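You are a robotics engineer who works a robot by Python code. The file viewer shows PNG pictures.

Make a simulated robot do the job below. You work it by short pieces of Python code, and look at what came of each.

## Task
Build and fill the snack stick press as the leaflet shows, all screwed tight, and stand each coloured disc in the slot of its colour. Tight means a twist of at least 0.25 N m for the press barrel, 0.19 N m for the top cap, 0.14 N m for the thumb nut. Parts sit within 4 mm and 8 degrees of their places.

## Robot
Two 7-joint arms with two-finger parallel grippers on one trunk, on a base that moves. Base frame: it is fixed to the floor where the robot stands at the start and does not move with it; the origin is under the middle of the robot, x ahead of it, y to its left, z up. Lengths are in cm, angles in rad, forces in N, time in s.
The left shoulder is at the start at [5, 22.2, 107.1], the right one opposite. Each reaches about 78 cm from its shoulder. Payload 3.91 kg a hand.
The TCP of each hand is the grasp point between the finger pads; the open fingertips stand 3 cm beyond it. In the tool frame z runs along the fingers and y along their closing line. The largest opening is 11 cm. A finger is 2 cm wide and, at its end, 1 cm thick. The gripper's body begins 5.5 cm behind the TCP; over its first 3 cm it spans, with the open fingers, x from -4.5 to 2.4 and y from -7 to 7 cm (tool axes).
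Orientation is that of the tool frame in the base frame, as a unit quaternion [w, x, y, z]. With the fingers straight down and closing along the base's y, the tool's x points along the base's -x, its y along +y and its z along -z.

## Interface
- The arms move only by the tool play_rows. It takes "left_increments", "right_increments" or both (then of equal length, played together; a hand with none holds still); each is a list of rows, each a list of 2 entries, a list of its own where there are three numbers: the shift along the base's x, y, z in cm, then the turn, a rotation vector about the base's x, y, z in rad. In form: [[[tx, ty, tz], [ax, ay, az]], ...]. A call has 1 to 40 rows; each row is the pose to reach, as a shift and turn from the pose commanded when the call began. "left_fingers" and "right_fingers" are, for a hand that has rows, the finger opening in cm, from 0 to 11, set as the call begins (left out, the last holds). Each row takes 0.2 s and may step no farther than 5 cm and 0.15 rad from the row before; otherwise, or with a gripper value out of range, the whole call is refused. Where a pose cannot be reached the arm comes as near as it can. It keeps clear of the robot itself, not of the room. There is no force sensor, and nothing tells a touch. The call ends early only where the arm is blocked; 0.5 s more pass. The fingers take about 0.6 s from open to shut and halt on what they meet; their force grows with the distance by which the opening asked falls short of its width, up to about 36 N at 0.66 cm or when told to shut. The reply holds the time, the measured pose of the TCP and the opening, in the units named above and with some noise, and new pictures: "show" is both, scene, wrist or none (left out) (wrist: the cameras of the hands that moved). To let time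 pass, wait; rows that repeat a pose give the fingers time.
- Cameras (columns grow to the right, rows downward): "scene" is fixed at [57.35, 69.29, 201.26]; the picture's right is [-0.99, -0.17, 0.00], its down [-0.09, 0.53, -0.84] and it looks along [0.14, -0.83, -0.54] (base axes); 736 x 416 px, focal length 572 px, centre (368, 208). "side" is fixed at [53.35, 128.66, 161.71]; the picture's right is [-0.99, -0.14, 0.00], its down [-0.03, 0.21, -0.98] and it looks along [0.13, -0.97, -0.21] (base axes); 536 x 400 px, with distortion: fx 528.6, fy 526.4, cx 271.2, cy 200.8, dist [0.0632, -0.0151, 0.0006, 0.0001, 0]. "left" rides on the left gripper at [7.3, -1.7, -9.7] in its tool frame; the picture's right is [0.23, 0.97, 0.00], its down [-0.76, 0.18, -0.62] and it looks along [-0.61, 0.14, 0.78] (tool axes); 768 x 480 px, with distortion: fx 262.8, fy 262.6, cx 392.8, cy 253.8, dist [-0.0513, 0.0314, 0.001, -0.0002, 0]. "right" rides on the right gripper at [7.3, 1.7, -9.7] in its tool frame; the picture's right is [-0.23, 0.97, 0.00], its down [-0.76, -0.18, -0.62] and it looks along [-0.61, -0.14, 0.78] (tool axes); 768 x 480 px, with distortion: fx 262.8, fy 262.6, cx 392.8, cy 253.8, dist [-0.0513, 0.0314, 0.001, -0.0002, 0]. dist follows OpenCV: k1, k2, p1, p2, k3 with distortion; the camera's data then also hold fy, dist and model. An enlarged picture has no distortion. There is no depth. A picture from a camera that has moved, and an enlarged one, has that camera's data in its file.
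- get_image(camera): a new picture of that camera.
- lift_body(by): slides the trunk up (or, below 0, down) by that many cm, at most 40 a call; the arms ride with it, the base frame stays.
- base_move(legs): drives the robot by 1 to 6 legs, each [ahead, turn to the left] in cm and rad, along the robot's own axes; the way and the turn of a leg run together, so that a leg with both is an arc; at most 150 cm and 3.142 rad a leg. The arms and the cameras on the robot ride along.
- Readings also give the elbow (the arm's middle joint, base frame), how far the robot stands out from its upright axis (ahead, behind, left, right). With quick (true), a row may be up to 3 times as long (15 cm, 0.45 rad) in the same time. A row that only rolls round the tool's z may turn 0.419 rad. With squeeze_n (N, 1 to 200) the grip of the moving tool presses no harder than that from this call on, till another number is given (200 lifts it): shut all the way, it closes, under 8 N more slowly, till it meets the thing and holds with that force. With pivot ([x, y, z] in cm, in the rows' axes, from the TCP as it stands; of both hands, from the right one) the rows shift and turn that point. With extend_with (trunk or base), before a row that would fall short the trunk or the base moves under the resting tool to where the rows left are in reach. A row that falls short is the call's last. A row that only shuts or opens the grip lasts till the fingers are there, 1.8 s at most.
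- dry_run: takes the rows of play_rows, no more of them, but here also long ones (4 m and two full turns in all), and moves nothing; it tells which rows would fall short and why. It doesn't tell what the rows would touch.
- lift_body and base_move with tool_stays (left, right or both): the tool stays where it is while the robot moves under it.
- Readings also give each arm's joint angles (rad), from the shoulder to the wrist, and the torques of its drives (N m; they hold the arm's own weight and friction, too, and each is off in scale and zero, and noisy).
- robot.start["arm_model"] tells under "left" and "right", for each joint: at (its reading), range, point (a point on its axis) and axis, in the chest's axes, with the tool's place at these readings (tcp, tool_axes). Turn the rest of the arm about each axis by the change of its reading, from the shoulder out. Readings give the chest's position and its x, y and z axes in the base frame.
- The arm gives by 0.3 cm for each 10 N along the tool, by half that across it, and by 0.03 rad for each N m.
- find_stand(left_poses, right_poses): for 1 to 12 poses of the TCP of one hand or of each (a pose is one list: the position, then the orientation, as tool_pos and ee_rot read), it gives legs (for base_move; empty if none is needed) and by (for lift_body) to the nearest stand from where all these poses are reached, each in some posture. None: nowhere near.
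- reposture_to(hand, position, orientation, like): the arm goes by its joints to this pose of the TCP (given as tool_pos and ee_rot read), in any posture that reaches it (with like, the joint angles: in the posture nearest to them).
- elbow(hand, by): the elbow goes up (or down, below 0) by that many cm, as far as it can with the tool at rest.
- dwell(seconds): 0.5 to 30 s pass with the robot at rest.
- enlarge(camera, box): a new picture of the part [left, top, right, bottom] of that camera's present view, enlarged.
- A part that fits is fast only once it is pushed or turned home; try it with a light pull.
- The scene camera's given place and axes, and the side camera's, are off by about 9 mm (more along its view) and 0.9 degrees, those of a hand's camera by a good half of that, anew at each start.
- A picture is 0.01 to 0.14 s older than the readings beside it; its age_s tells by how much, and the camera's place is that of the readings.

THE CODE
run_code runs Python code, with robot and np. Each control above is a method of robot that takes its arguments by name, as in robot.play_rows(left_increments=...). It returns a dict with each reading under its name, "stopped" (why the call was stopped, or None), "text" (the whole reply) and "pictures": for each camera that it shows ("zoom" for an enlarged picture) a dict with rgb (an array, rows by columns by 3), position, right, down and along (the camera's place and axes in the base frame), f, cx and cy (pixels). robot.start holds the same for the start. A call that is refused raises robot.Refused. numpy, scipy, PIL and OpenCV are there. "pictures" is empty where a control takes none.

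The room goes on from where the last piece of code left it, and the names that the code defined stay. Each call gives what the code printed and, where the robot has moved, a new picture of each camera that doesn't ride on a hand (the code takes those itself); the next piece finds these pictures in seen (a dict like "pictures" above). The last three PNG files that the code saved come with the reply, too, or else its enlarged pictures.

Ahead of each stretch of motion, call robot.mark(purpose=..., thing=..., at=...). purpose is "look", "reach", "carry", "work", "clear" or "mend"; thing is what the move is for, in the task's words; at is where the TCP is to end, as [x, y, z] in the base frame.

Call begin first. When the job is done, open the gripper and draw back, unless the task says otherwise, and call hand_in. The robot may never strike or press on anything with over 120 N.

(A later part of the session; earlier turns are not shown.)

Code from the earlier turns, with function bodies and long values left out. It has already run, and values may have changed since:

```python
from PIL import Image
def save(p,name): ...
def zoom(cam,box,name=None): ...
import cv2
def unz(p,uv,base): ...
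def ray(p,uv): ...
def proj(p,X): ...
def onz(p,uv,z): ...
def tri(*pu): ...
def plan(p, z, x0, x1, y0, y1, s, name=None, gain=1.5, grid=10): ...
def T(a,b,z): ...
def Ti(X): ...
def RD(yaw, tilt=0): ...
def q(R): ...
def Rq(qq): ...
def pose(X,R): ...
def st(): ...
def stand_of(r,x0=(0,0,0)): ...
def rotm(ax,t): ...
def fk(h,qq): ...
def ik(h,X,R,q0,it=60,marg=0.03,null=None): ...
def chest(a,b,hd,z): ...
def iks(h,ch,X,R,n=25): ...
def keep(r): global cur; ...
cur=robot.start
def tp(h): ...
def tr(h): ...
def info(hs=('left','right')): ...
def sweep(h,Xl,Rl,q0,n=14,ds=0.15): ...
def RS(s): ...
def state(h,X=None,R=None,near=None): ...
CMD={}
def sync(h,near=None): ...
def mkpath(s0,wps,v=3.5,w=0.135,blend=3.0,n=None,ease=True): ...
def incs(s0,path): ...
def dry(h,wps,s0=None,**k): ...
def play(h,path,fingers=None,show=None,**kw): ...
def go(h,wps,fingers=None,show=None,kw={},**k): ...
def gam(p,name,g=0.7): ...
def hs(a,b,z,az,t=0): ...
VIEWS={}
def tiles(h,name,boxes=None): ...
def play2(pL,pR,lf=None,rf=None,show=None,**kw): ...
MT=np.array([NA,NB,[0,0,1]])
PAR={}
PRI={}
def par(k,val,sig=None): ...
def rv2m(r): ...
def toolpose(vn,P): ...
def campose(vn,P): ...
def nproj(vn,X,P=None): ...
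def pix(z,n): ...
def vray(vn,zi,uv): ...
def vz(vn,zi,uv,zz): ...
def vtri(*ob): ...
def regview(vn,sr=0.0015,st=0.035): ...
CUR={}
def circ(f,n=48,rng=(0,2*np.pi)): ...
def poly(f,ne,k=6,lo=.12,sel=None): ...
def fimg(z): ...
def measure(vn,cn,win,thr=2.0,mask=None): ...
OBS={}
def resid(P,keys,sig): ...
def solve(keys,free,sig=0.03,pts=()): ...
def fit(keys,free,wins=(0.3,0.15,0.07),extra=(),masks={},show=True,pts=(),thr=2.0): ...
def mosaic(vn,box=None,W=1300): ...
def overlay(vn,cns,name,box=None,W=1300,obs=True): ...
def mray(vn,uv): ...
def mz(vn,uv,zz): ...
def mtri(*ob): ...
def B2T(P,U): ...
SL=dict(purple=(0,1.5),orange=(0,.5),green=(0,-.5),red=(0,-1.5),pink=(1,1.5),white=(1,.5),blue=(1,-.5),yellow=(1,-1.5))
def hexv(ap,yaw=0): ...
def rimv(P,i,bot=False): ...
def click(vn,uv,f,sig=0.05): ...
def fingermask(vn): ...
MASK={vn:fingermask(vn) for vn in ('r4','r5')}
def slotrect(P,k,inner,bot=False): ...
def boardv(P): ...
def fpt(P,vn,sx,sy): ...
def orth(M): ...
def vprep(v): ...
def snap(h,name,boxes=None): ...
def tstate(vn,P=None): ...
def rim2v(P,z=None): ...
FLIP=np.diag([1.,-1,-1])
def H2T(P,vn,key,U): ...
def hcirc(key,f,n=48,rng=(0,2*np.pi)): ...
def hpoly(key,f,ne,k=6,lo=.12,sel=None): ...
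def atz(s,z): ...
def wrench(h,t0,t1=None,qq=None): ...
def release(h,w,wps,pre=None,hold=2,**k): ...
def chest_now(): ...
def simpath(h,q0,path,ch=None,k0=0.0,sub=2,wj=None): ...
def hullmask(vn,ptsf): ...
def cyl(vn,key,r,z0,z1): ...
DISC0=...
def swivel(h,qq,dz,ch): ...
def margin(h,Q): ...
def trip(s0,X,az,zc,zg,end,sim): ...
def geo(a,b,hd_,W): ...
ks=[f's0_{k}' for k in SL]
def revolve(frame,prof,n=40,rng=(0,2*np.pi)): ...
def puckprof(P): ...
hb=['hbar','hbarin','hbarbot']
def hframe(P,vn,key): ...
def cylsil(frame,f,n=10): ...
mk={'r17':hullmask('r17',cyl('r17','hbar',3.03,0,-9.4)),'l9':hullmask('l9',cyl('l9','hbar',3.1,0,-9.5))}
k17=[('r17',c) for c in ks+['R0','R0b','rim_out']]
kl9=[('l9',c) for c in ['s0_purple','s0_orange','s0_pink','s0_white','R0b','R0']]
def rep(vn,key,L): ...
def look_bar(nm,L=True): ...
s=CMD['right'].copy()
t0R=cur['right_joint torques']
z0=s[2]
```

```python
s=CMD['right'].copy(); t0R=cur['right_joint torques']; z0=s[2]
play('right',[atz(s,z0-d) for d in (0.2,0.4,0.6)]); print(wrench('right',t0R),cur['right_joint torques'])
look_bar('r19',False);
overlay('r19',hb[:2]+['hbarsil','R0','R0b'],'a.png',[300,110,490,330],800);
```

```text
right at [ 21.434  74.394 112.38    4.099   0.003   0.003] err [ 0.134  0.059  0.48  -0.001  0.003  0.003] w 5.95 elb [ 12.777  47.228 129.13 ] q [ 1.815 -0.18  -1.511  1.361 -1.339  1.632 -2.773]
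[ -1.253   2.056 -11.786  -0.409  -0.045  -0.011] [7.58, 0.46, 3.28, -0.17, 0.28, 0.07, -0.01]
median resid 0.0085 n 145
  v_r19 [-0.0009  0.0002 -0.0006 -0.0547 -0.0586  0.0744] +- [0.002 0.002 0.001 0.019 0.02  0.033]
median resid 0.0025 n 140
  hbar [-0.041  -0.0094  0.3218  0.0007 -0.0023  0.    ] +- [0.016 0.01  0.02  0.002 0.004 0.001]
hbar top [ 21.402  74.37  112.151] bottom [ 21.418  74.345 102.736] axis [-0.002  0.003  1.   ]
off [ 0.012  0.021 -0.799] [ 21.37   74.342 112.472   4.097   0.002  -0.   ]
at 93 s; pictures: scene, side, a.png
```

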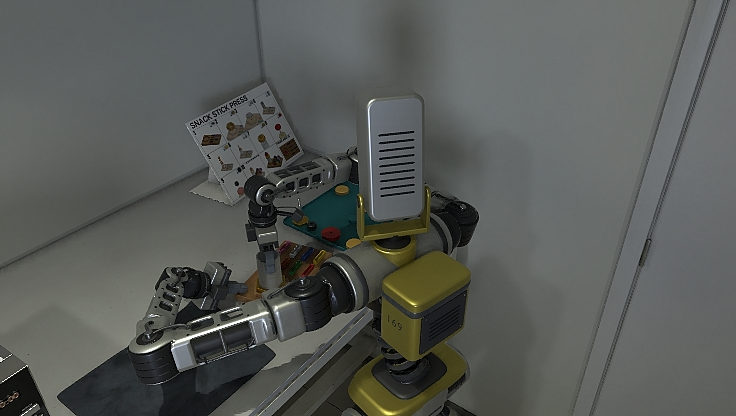

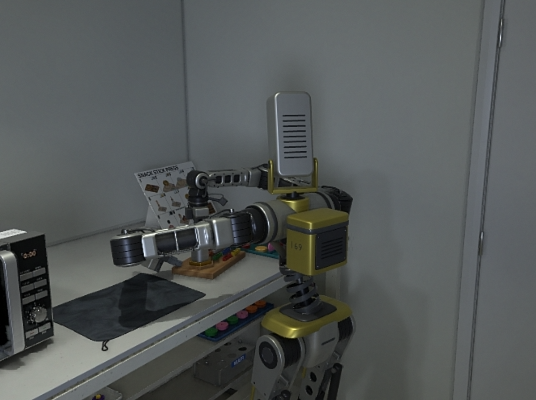

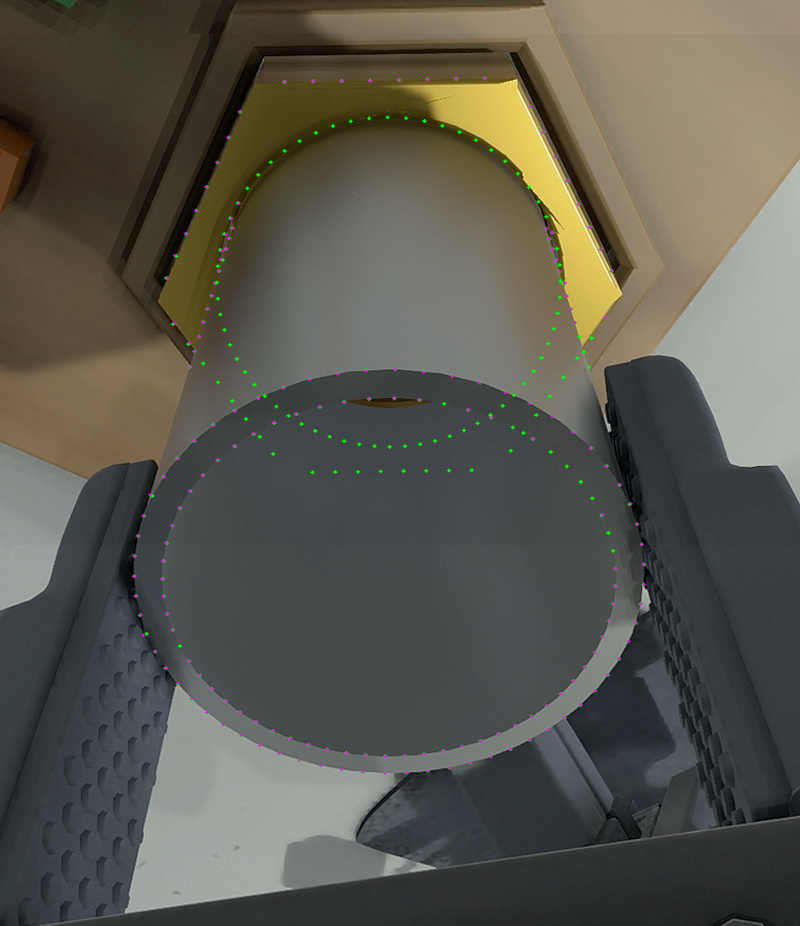

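```python
def turn(dang,z1=None,xy=None,step=0.33,**kw):
    s=CMD['right'].copy(); n=max(2,int(np.ceil(abs(dang)/step+0.6))); wt=np.ones(n); wt[0]=0.7; wt[-1]=0.7 
    u=np.cumsum(wt)/wt.sum(); e=s.copy(); e[3]+=dang
    if z1 is not None: e[2]=z1
    if xy is not None: e[:2]=xy
    r=play('right',[s+(e-s)*x for x in u],**kw); print('   tq',cur['right_joint torques'],'left',cur['left_joint torques'],Ti(tp('left'))); return r
robot.mark(purpose='work',thing='press barrel',at=[float(x) for x in T(21.4,74.35,111.8)])
turn(-2.6,z1=112.05,xy=(21.38,74.35),squeeze_n=12);
```

```text
right at [ 21.524  74.484 112.31    1.505   0.      0.   ] err [0.144 0.134 0.26  0.005 0.    0.   ] w 5.93 elb [ 11.068  47.378 133.81 ] q [ 1.998 -0.188 -1.716  1.36  -1.108  1.452 -0.244]
   tq [10.55, 3.29, 4.46, -2.55, -0.27, -0.14, 0.05] left [4.79, 1.28, 2.98, 0.73, -0.7, 0.09, 0.0] [ 26.839  81.42  103.73 ]
at 95 s; pictures: scene, side
```

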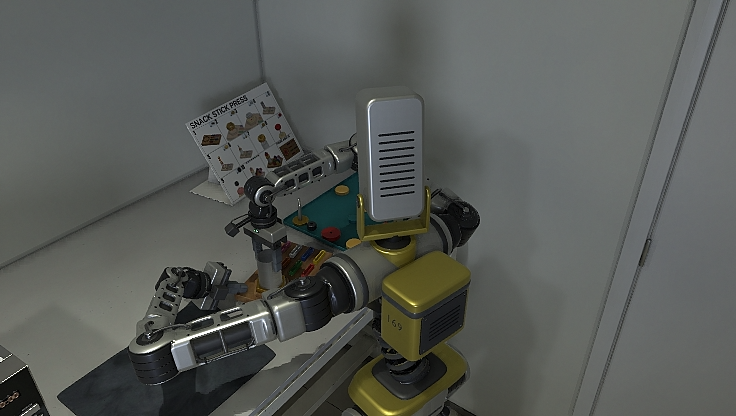

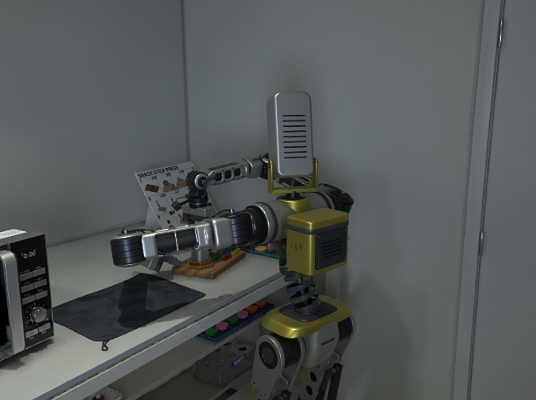

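```python
def look_bar2(nm):
    snap('right',nm,[[300,120,490,240],[280,200,500,338],[200,20,520,220],[60,40,380,240],[440,40,760,240]]); PRI['v_'+nm]=(np.zeros(6),np.array([.002]*3+[.08]*3))
    fit([(nm,c) for c in hb[:2]],['hbar'],wins=(0.2,0.1,0.05),show=False)
    hm=hullmask(nm,cyl(nm,'hbar',3.1,0,-8.6)); hl=cv2.convexHull(nproj(nm,lefthand())[0].astype(np.float32))
    mk={nm:lambda n,X:hm(n,X)&np.array([cv2.pointPolygonTest(hl,(float(p[0]),float(p[1])),False)<0 for p in n])}
    fit([(nm,c) for c in ks+['R0','rim_out','board']],['v_'+nm],wins=(0.15,0.08,0.05),masks=mk)
    print(PAR['hbar']); b,ax=rep(nm,'hbar',PAR['barlen'][0]); print('off',b-PAR['R0'][:3],tstate(nm))
def lefthand():
    Rt=MT@tr('left').as_matrix(); X=Ti(tp('left')); return X+np.array([[x,y,z] for x in(-1.3,1.3) for y,z in ((-1.2,3.2),(1.2,3.2),(-2,-3),(2,-3))])@Rt.T
look_bar2('r20'); overlay('r20',hb[:2]+['R0','rim_out','board']+ks,'a.png',[150,40,650,330],1100);
```

```text
median resid 0.0096 n 76
  v_r20 [-0.      0.0001  0.0005  0.0066  0.0039 -0.0246] +- [0.002 0.002 0.002 0.022 0.02  0.041]
[-0.051 -0.01   0.186 -0.     0.001  0.   ]
hbar top [ 21.388  74.371 111.997] bottom [ 21.382  74.381 102.583] axis [ 0.001 -0.001  1.   ]
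off [-0.023  0.056 -0.953] [ 21.402  74.421 112.183   1.502  -0.001   0.002]
at 95 s; pictures: a.png
```

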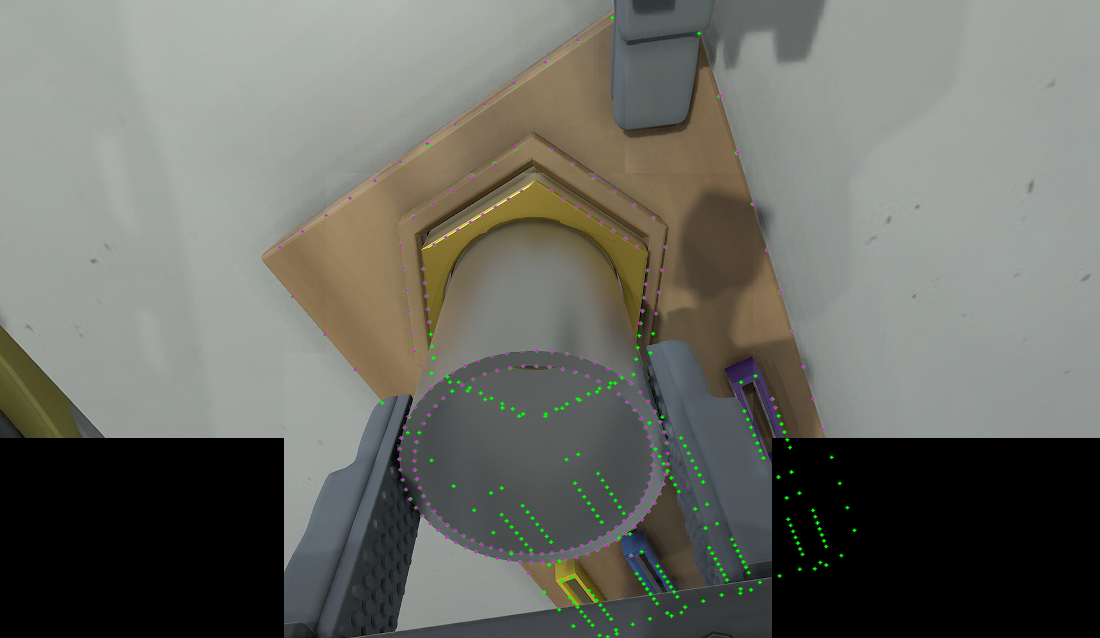

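```python
turn(-3.0,z1=111.9);
look_bar2('r21'); overlay('r21',hb[:2]+['R0','rim_out','board']+ks,'a.png',[150,40,650,330],1100);
```

```text
right at [ 21.533  74.354 112.2    -1.502  -0.001  -0.006] err [ 0.153  0.004  0.3   -0.002 -0.001 -0.006] w 5.93 elb [  6.208  52.146 140.62 ] q [ 2.34  -0.311 -2.087  1.356 -0.6    1.18   2.515]
   tq [7.67, 5.46, 2.53, -4.21, -0.01, -0.43, 0.08] left [5.01, 1.79, 2.76, 1.01, -0.68, 0.05, 0.0] [ 26.839  81.42  103.73 ]
median resid 0.0099 n 107
  v_r21 [-0.0003  0.     -0.0001  0.0138 -0.0792 -0.0432] +- [0.002 0.002 0.001 0.022 0.022 0.036]
[-0.047 -0.009  0.171  0.     0.005  0.   ]
hbar top [ 21.41   74.38  111.993] bottom [ 21.4    74.35  102.579] axis [0.001 0.003 1.   ]
off [-0.006  0.026 -0.956] [ 21.405  74.334 112.164  -1.501  -0.001  -0.009]
at 98 s; pictures: scene, side, a.png
```

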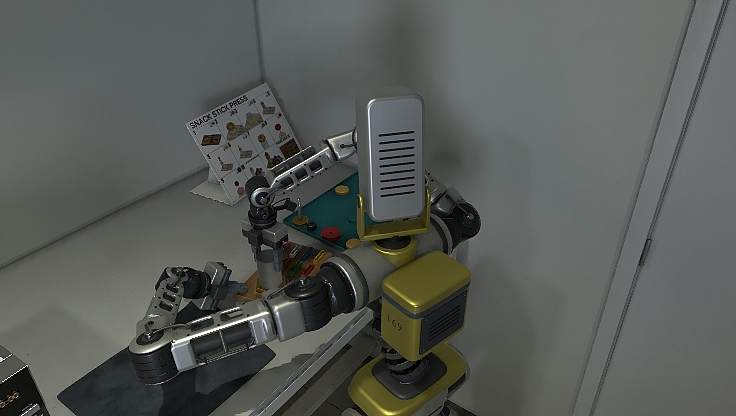

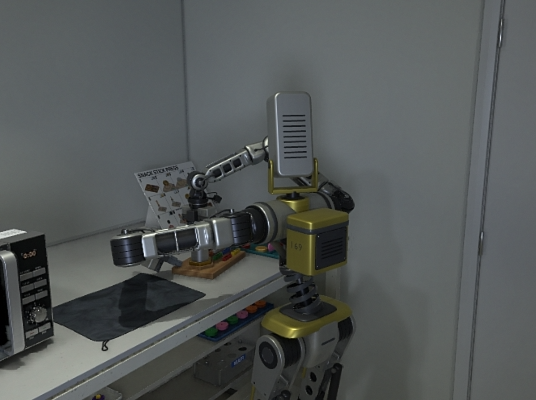

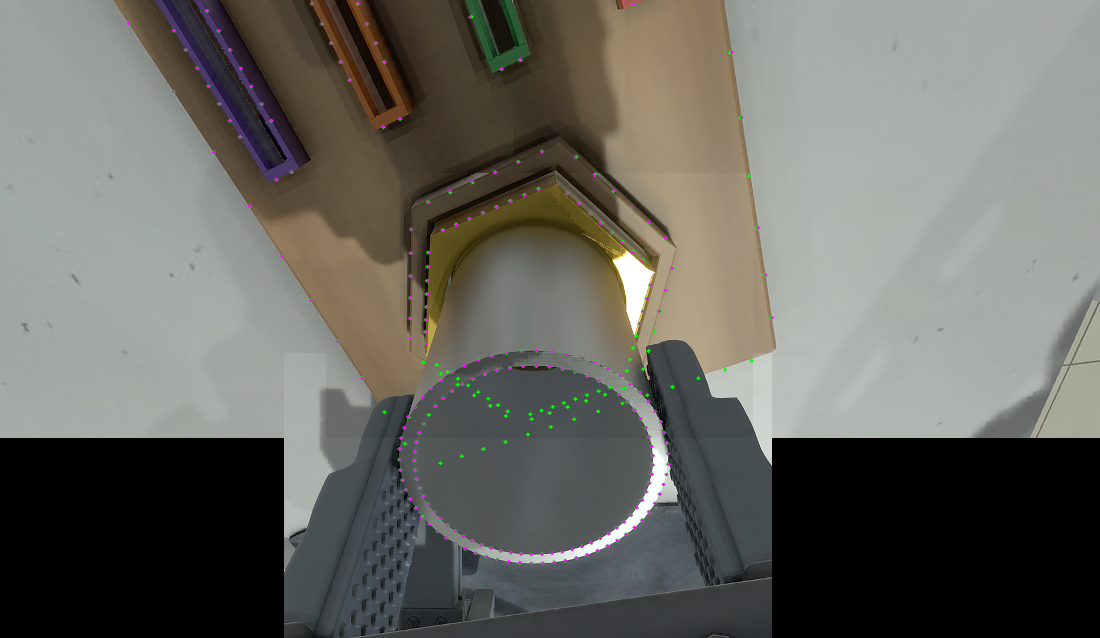

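```python
def lsnap(nm,boxes=[[500,180,660,280],[500,250,660,350],[380,160,600,300],[430,40,700,210]]):
    snap('left',nm,boxes); PRI['v_'+nm]=(np.zeros(6),np.array([.002]*3+[.08]*3))
    # the left hand rests: start from the pose found before
    o,R=campose('l9',PAR); VIEWS[nm].update({k:VIEWS['l9'][k] for k in ('o','Rc','Xt','Rt')}); PAR['v_'+nm]=PAR['v_l9'].copy(); PRI['v_'+nm]=(PAR['v_l9'].copy(),np.array([.001]*3+[.01]*3)); MASK[nm]=fingermask(nm)
lsnap('l10'); par('B0',[21.4,74.35,112.0]); CUR['B0']=circ(lambda P:np.r_[P['B0'],P['barrel'][3]],64)
CUR['B0sil']=cylsil(lambda P,vn:(P['B0'],np.eye(3)),lambda P:(P['barrel'][3],-8,-0.3),12)
overlay('l10',['B0','B0sil','R0','R0b','s0_purple'],'a.png',[380,130,660,350],1300)
zs0=zoom('scene',[235,235,305,295],'b.png')
```

```text
at 98 s; pictures: a.png, b.png
```

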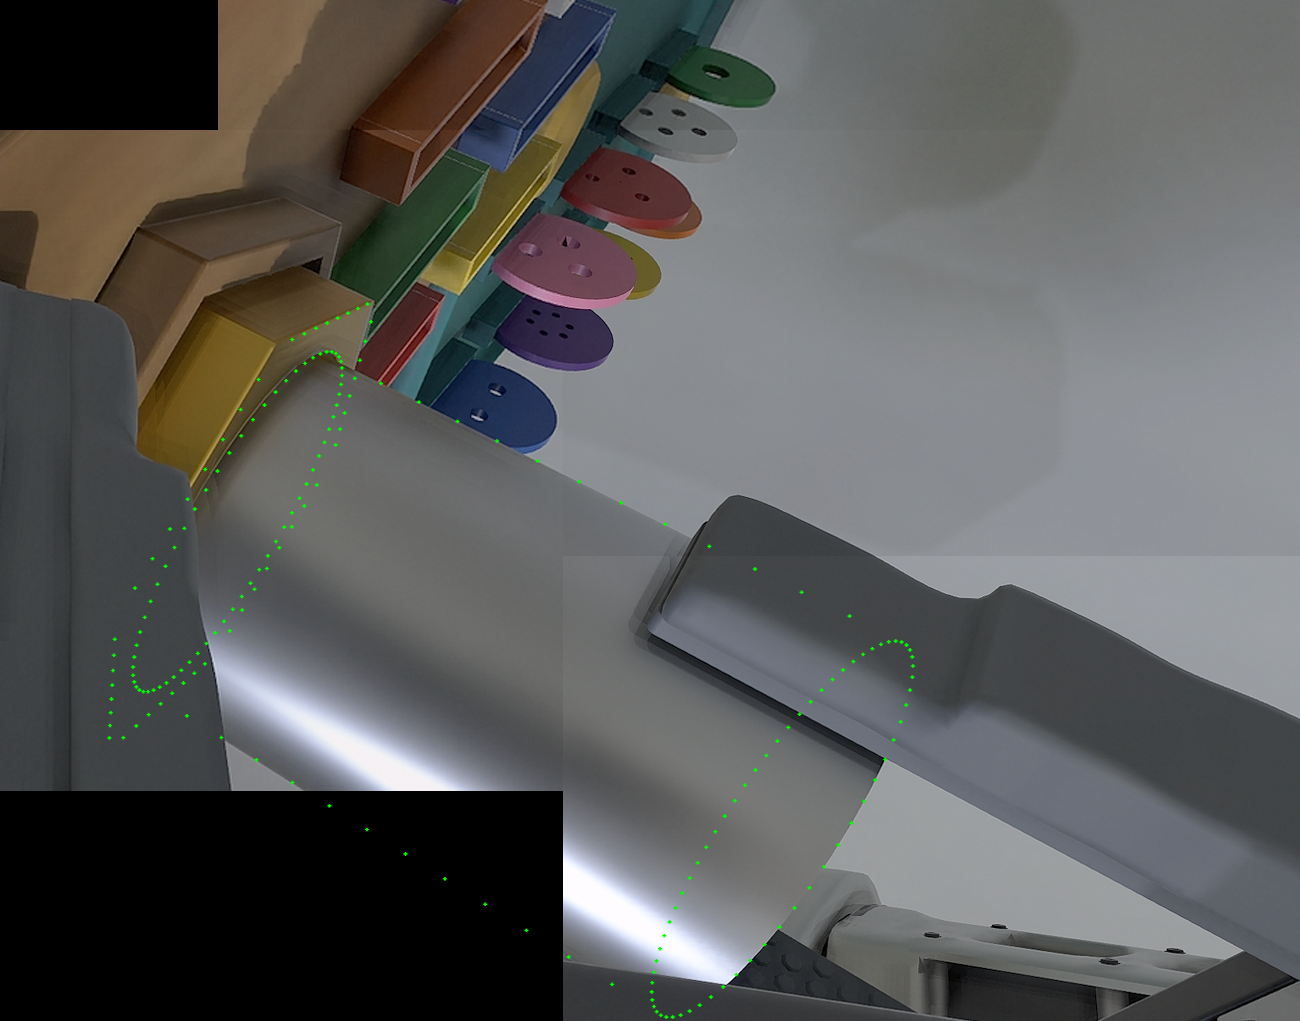

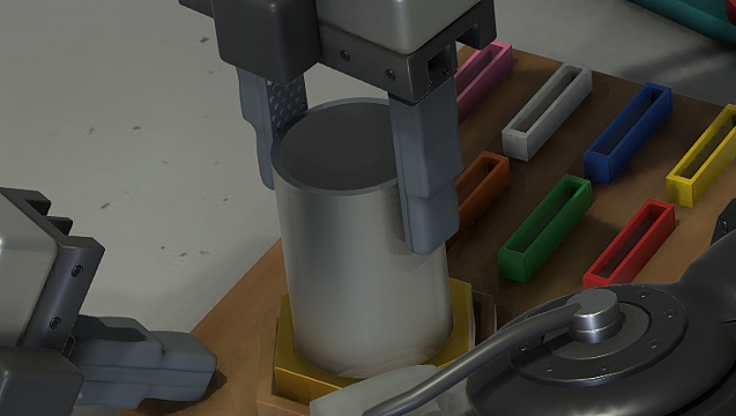

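```python
CUR['B0near']=circ(lambda P:np.r_[P['B0'][:2],P['B0z'],P['barrel'][3]],24,(0.55,1.75)); par('B0z',[112.0])
def barz(nm):
    if nm not in VIEWS: lsnap(nm,[[500,180,660,280],[500,250,660,350]])
    fit([(nm,'B0near')],['B0z'],wins=(0.5,0.15,0.05),show=False,thr=4); print(nm,'barrel top',PAR['B0z'],len(OBS[(nm,'B0near')]))
barz('l10')
def windback(az,w,z=None,step=0.40):
    s=CMD['right'].copy(); e=s.copy(); e[3]=az
    if z is not None: s[2]=e[2]=z
    n=int(np.ceil(abs(az-s[3])/step+0.5)); wt=np.ones(n); wt[0]=0.75; wt[-1]=0.75; u=np.cumsum(wt)/wt.sum()
    return play('right',[s]+[s+(e-s)*x for x in u],fingers=w)
windback(4.15,7.2,z=112.1); barz('l11')
play('right',[CMD['right']],fingers=0,squeeze_n=16)
turn(-2.8,z1=111.85); barz('l12')
```

```text
l10 barrel top [112.003] 16
right at [ 21.586  74.359 112.24    4.157  -0.004  -0.001] err [ 0.206  0.009  0.14   0.007 -0.004 -0.001] w 7.23 elb [ 13.059  46.978 128.26 ] q [ 1.78  -0.185 -1.489  1.358 -1.375  1.656 -2.829]
l11 barrel top [111.995] 20
right at [ 21.564  74.381 112.2     4.149  -0.001  -0.001] err [ 0.184  0.031  0.1   -0.001 -0.001 -0.001] w 5.84 elb [ 13.059  46.978 128.26 ] q [ 1.78  -0.185 -1.491  1.36  -1.375  1.655 -2.82 ]
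right at [ 21.47   74.457 112.11    1.344  -0.001   0.006] err [ 0.09   0.107  0.26  -0.006 -0.001  0.006] w 5.84 elb [ 11.082  47.262 132.73 ] q [ 1.97  -0.183 -1.693  1.365 -1.141  1.466 -0.075]
   tq [10.1, 3.12, 3.77, -2.33, -0.37, -0.06, 0.06] left [4.62, 1.68, 2.87, 0.83, -0.69, 0.14, 0.02] [ 26.835  81.429 103.73 ]
l12 barrel top [111.922] 17
at 105 s; pictures: scene, side, 327_zoom.png, 331_zoom.png, 332_zoom.png
```

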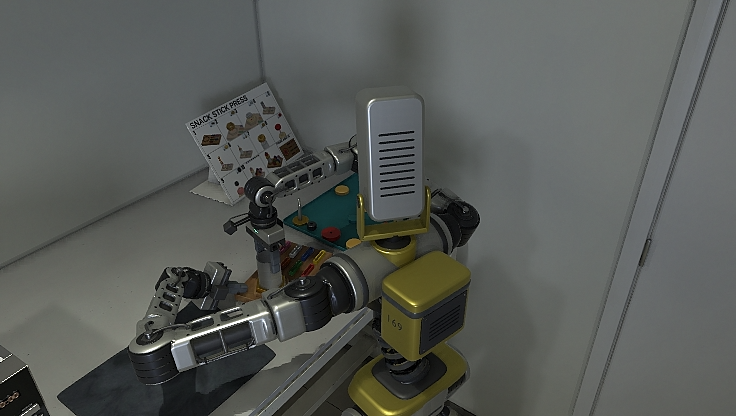

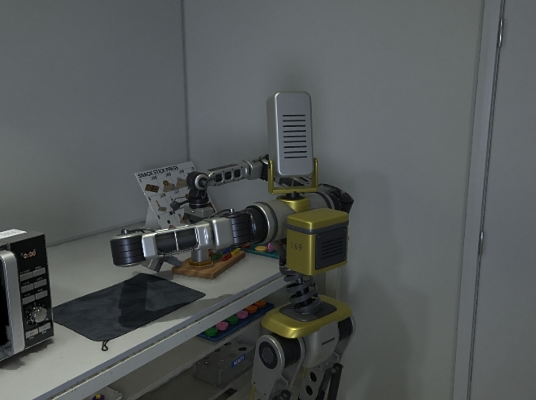

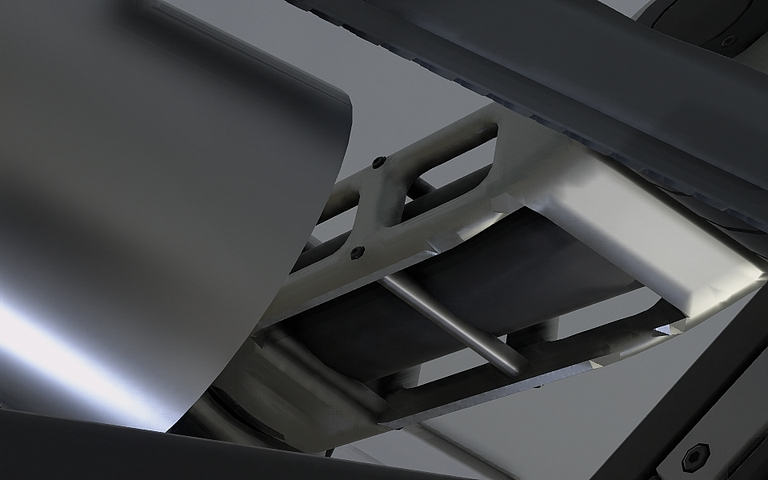

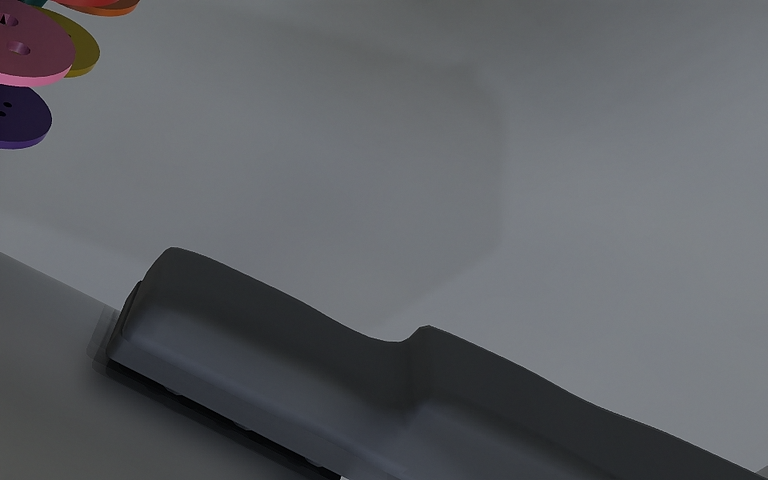

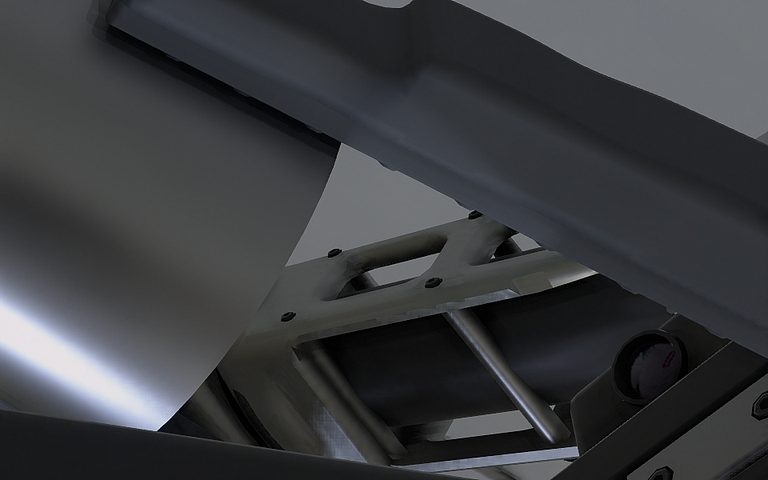

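```python
def quiet(): Image.fromarray(np.zeros((8,8,3),np.uint8)).save('a.png')
turn(-3.0,z1=111.8); barz('l13'); quiet()
```

```text
right at [ 21.394  74.43  112.04   -1.646   0.      0.   ] err [0.014 0.08  0.24  0.004 0.    0.   ] w 5.86 elb [  6.592  51.847 140.95 ] q [ 2.33  -0.304 -2.082  1.365 -0.614  1.171  2.67 ]
   tq [9.34, 6.13, 2.47, -3.91, -0.11, -0.3, 0.04] left [4.63, 1.44, 2.68, 0.68, -0.69, 0.16, -0.02] [ 26.835  81.429 103.73 ]
l13 barrel top [111.817] 18
at 107 s; pictures: scene, side, a.png
```

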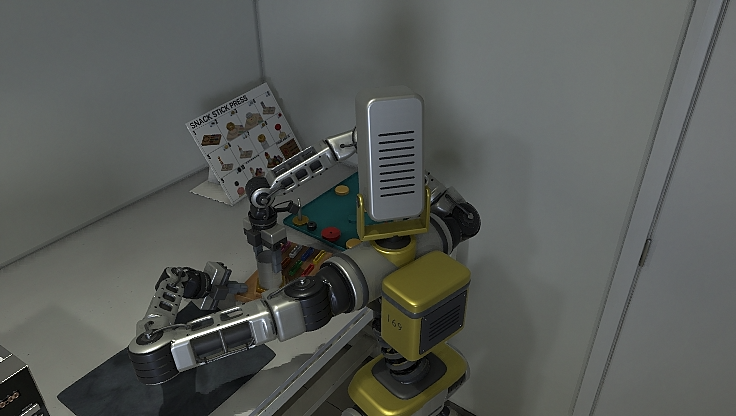

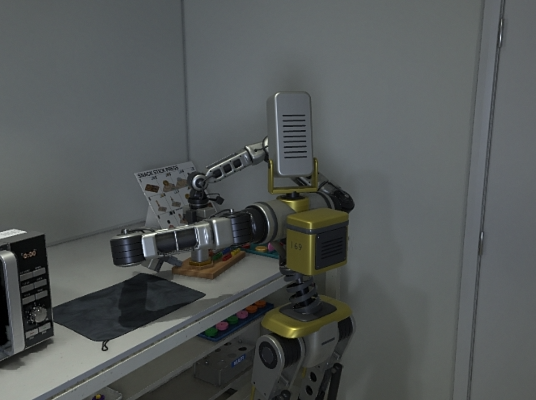

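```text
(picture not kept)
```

```python
windback(4.15,7.0,z=111.9)
play('right',[CMD['right']],fingers=0,squeeze_n=12)
turn(-5.8,z1=111.65); barz('l14'); quiet()
```

```text
right at [ 21.389  74.372 112.04    4.157  -0.     -0.003] err [ 0.009  0.022  0.14   0.007 -0.    -0.003] w 7.02 elb [ 12.925  47.134 128.19 ] q [ 1.782 -0.182 -1.494  1.365 -1.375  1.651 -2.826]
right at [ 21.385  74.403 112.      4.153   0.001  -0.001] err [ 0.005  0.053  0.1    0.003  0.001 -0.001] w 5.92 elb [ 12.925  47.134 128.19 ] q [ 1.78  -0.183 -1.496  1.365 -1.375  1.649 -2.822]
right at [ 21.394  74.408 111.71   -1.65   -0.002  -0.003] err [ 0.014  0.058  0.06  -0.    -0.002 -0.003] w 5.92 elb [  6.906  51.489 140.16 ] q [ 2.307 -0.3   -2.063  1.358 -0.648  1.189  2.693]
   tq [9.75, 5.51, 2.82, -4.57, -0.18, -0.27, 0.04] left [4.88, 0.99, 2.78, 0.78, -0.71, 0.02, 0.01] [ 26.839  81.42  103.73 ]
l14 barrel top [111.647] 18
at 116 s; pictures: scene, side, a.png
```

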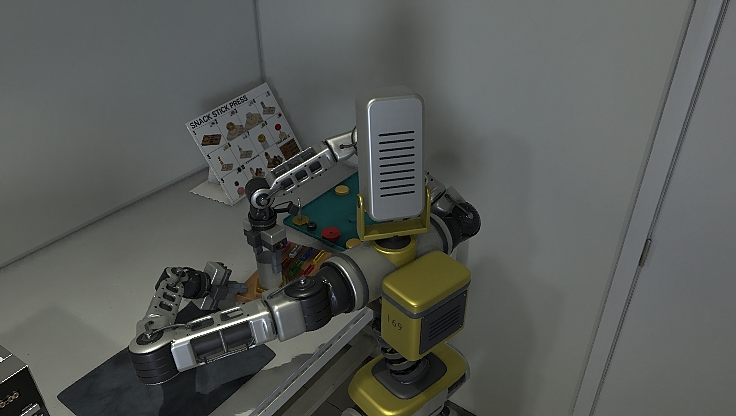

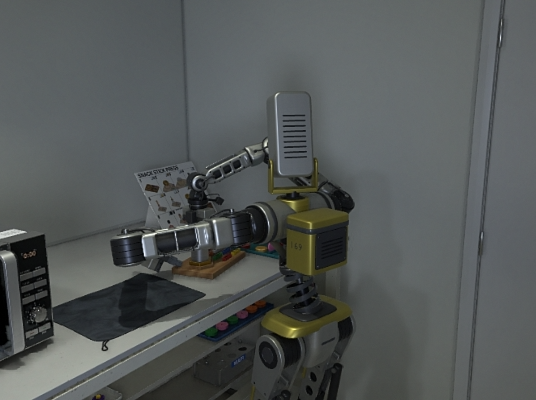

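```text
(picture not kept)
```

```python
windback(4.15,7.0,z=111.75)
play('right',[CMD['right']],fingers=0,squeeze_n=14); print(cur['right_joint torques'])
for i in range(3):
    turn(-1.9,z1=CMD['right'][2]-0.06); barz(f'l15_{i}')
    if cur['right_joint torques'][6]>0.15: break
quiet()
```

```text
right at [ 21.55   74.43  111.82    4.151   0.001   0.001] err [0.17  0.08  0.07  0.001 0.001 0.001] w 7.0 elb [ 12.996  47.192 128.39 ] q [ 1.775 -0.185 -1.494  1.36  -1.382  1.651 -2.824]
right at [ 21.349  74.318 111.77    4.153  -0.001   0.001] err [-0.031 -0.032  0.02   0.003 -0.001  0.001] w 5.89 elb [ 12.996  47.192 128.39 ] q [ 1.775 -0.182 -1.494  1.365 -1.381  1.651 -2.824]
[10.94, 2.74, 6.22, -0.93, -0.34, -0.07, 0.0]
right at [ 21.55   74.43  111.7     2.258  -0.005  -0.003] err [ 0.17   0.08   0.01   0.008 -0.005 -0.003] w 5.86 elb [ 12.052  47.334 130.6  ] q [ 1.888 -0.183 -1.609  1.353 -1.237  1.55  -0.962]
   tq [10.21, 3.17, 5.7, -1.7, -0.18, -0.36, 0.18] left [5.09, 1.75, 3.12, 0.92, -0.7, 0.02, 0.0] [ 26.839  81.42  103.73 ]
l15_0 barrel top [111.598] 13
at 123 s; pictures: scene, side, a.png
```

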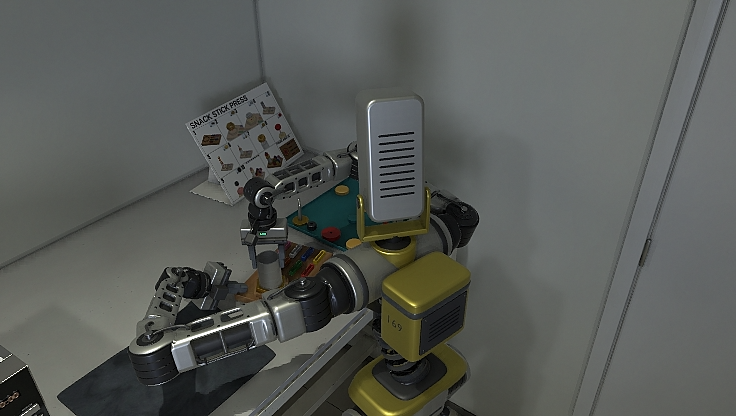

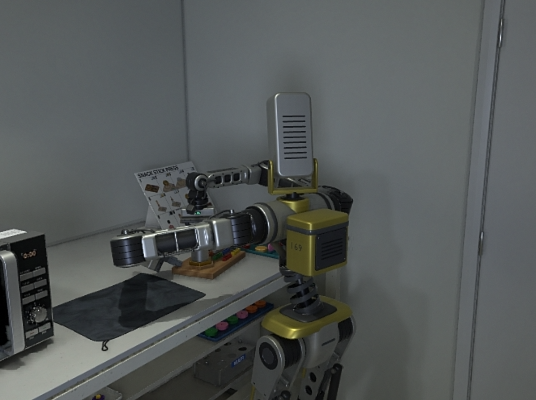

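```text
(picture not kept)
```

```python
for i in range(3):
    turn(-0.25,squeeze_n=25); barz(f'l16_{i}')
    if cur['right_joint torques'][6]>0.42: break
quiet()
```

```text
right at [ 21.488  74.421 111.83    2.03   -0.001  -0.002] err [ 0.108  0.071  0.14   0.03  -0.001 -0.002] w 5.85 elb [ 12.035  47.191 130.95 ] q [ 1.906 -0.182 -1.625  1.363 -1.223  1.532 -0.733]
   tq [11.52, 2.75, 5.85, -3.04, 0.04, -0.37, 0.85] left [4.92, 1.2, 3.0, 0.74, -0.72, -0.13, 0.05] [ 26.839  81.42  103.73 ]
l16_0 barrel top [111.583] 18
at 124 s; pictures: scene, side, a.png
```

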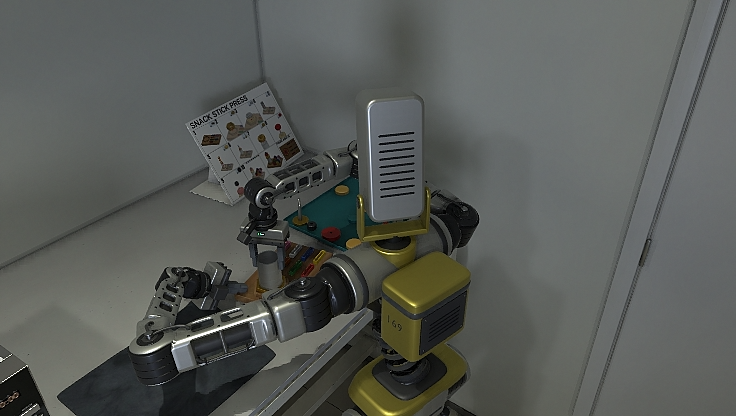

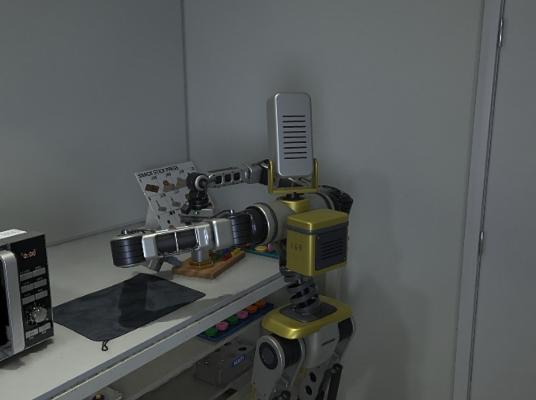

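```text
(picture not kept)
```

```python
par('tray',[48.75,0.0,100.4]); 
CUR['trayL']=poly(lambda P:np.array([[2,P['tray'][0]-23*P['tray'][1],P['tray'][2]],[41,P['tray'][0]+16*P['tray'][1],P['tray'][2]]]),1,40,0.02)
def dface(P,k,side,t):
    a,b,yw=P['d_'+k]; r,th,zc=P['disc']; n=np.array([np.cos(yw),np.sin(yw),0]); u=np.array([-np.sin(yw),np.cos(yw),0])
    return np.array([a,b,zc])+side*th/2*n+r*(np.cos(t)[:,None]*u+np.sin(t)[:,None]*np.array([0,0,1]))
par('disc',[2.85,0.4,102.35],[.2,.1,.3])
for k in SL:
    par('d_'+k,[DISC0[k][0]-0.3,DISC0[k][1]+0.3,0],[1,1,.02])
    for sd_,nm in ((1,'f'),(-1,'b')): CUR[f'd{nm}_{k}']=(lambda P,t,vn,k=k,sd_=sd_:dface(P,k,sd_,-0.25+t*(np.pi+0.5)),(np.arange(24)+.5)/24)
dc=[f'd{n}_{k}' for k in SL for n in 'fb']
overlay('r4',['trayL','p1']+dc,'a.png',[400,130,790,320],1500); overlay('r14',['trayL','p1']+dc,'b.png',[420,40,790,290],1400); overlay('r15',dc+['p4'],'c.png',[130,0,400,280],1000);
```

```text
at 124 s; pictures: a.png, b.png, c.png
```

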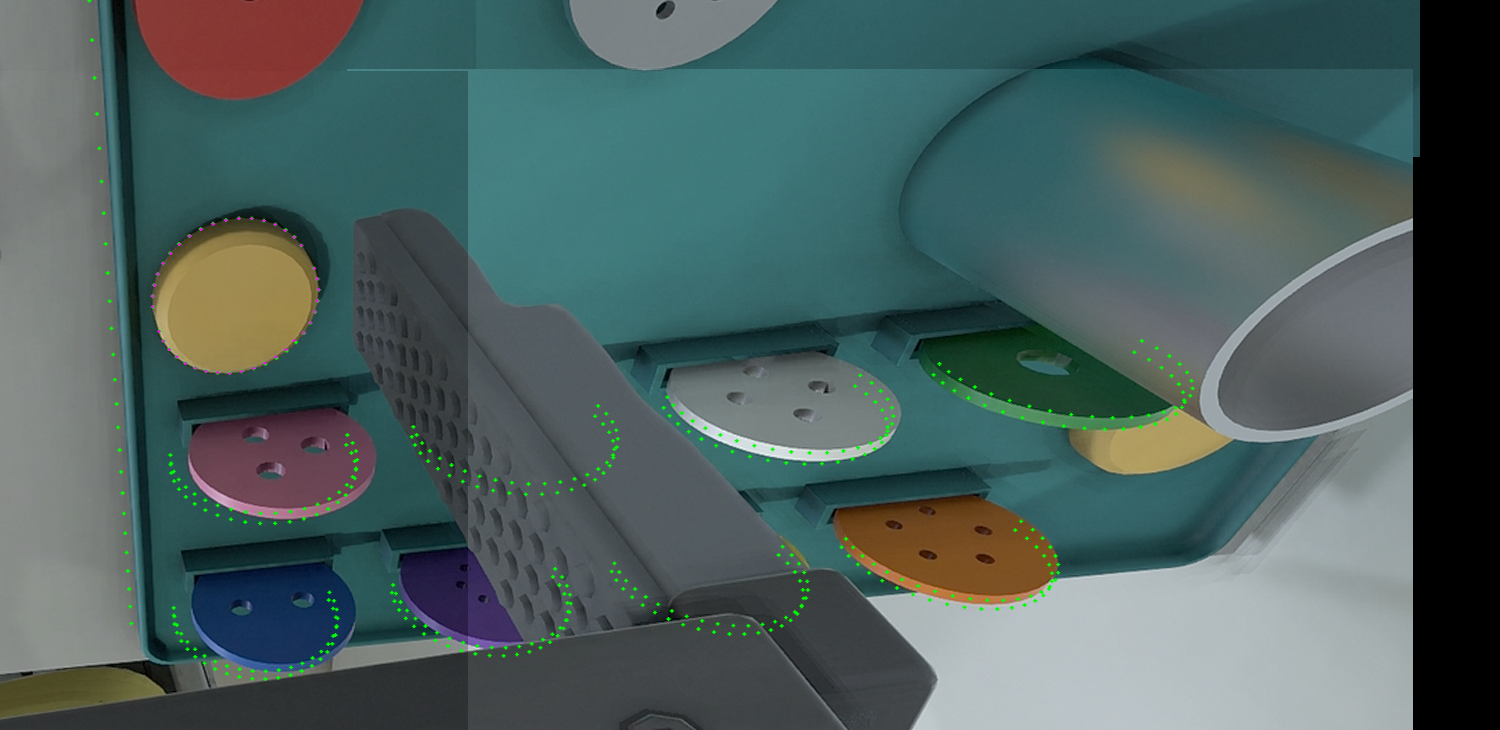

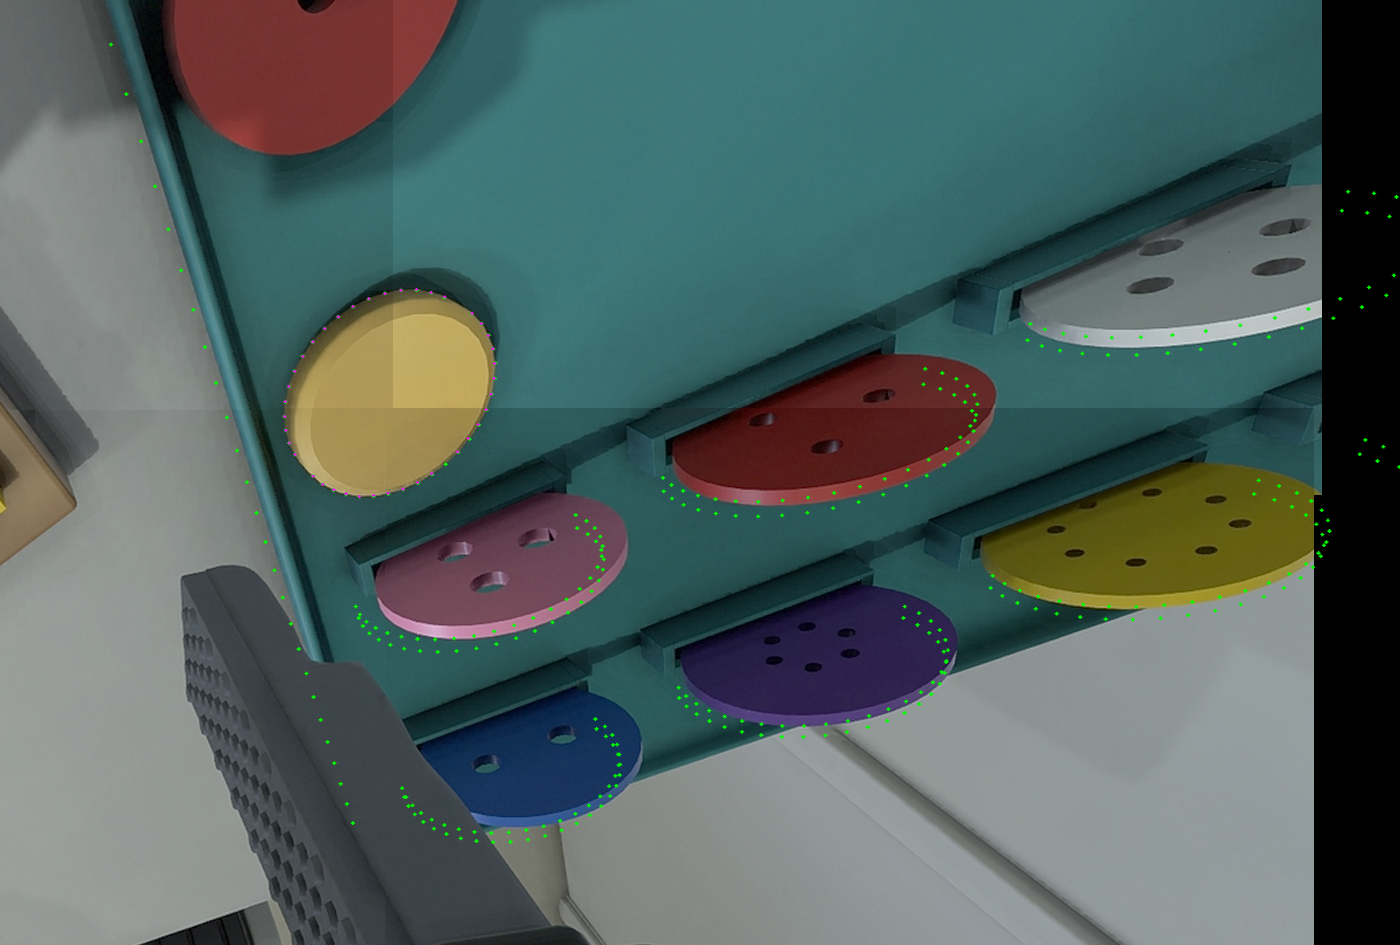

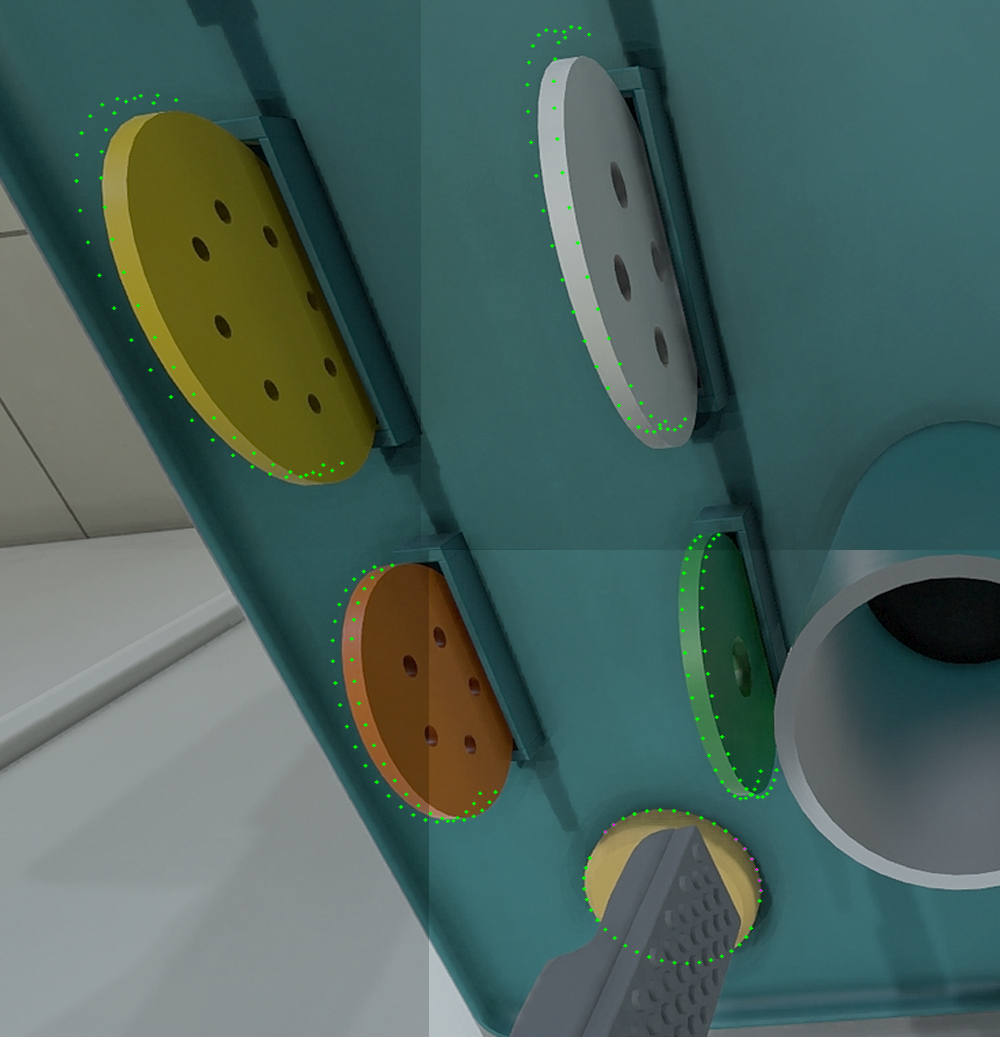

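```python
for k,(da,db) in dict(pink=(.2,-.6),red=(.15,-.45),white=(.15,-.3),green=(0,0),blue=(.25,-.6),purple=(.25,-.3),yellow=(.25,-.25),orange=(.2,0)).items():
    PAR['d_'+k][:2]+=[da,db]; par('dl_'+k,[0],0.03)
def dface(P,k,side,t):
    a,b,yw=P['d_'+k]; r,th,zc=P['disc']; n=np.array([np.cos(yw),np.sin(yw),0]); u=np.array([-np.sin(yw),np.cos(yw),0]); up=np.array([0,0,1])+P['dl_'+k][0]*n
    return np.array([a,b,zc])+side*th/2*n+r*(np.cos(t)[:,None]*u+np.sin(t)[:,None]*up)
for k in SL:
    CUR[f'db_{k}']=(lambda P,t,vn,k=k:dface(P,k,-1,0.35+t*(np.pi-0.7)),(np.arange(20)+.5)/20)
kd=[('r4',f'd{n}_{k}') for k in ('pink','white','green','blue','purple','orange') for n in 'fb']+[('r14',f'd{n}_{k}') for k in ('pink','red','white','blue','purple','yellow') for n in 'fb']+[('r15',f'd{n}_{k}') for k in ('white','green','yellow','orange') for n in 'fb']
fit(kd,['disc']+['d_'+k for k in SL],wins=(0.2,0.12),masks=MASK,show=False)
fit(kd,['disc']+['d_'+k for k in SL]+['dl_'+k for k in SL],wins=(0.1,0.06),masks=MASK)
par('tray',[48.45,0.0,100.3]); fit([('r4','trayL'),('r14','trayL'),('r8','trayL')],['tray'],wins=(0.3,0.1),masks=MASK,pts=[lambda P:np.array([(P['tray'][2]-100.3)/0.02])])
overlay('r14',['trayL','p1']+dc,'b.png',[420,40,790,290],1400); overlay('l7',['trayL','p1']+dc,'a.png',[380,100,520,240],1000);
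```

```text
median resid 0.0044 n 463
  disc [  2.8344   0.4063 102.2407] +- [0.009 0.008 0.03 ]
  d_purple [ 4.967  36.3201  0.0033] +- [0.047 0.027 0.008]
  d_orange [ 4.9916 21.2988 -0.0011] +- [0.04  0.025 0.008]
  d_green [11.9702 21.3107  0.0027] +- [0.026 0.027 0.005]
  d_red [11.9503 36.3285  0.0018] +- [0.036 0.027 0.007]
  d_pink [11.9246 43.812   0.0051] +- [0.04  0.017 0.008]
  d_white [11.9508 28.7981  0.001 ] +- [0.023 0.017 0.005]
  d_blue [ 4.9577 43.8112  0.0004] +- [0.067 0.022 0.017]
  d_yellow [ 4.9746 28.7766  0.0008] +- [0.036 0.015 0.008]
  dl_purple [0.0028] +- [0.016]
  dl_orange [-0.0004] +- [0.015]
  dl_green [0.0021] +- [0.01]
  dl_red [-0.0003] +- [0.013]
  dl_pink [-0.0006] +- [0.015]
  dl_white [0.0051] +- [0.01]
  dl_blue [-0.0006] +- [0.022]
  dl_yellow [0.006] +- [0.014]
median resid 0.0212 n 60
  tray [ 48.4984   0.0035 100.2909] +- [0.011 0.001 0.018]
at 124 s; pictures: b.png, a.png
```

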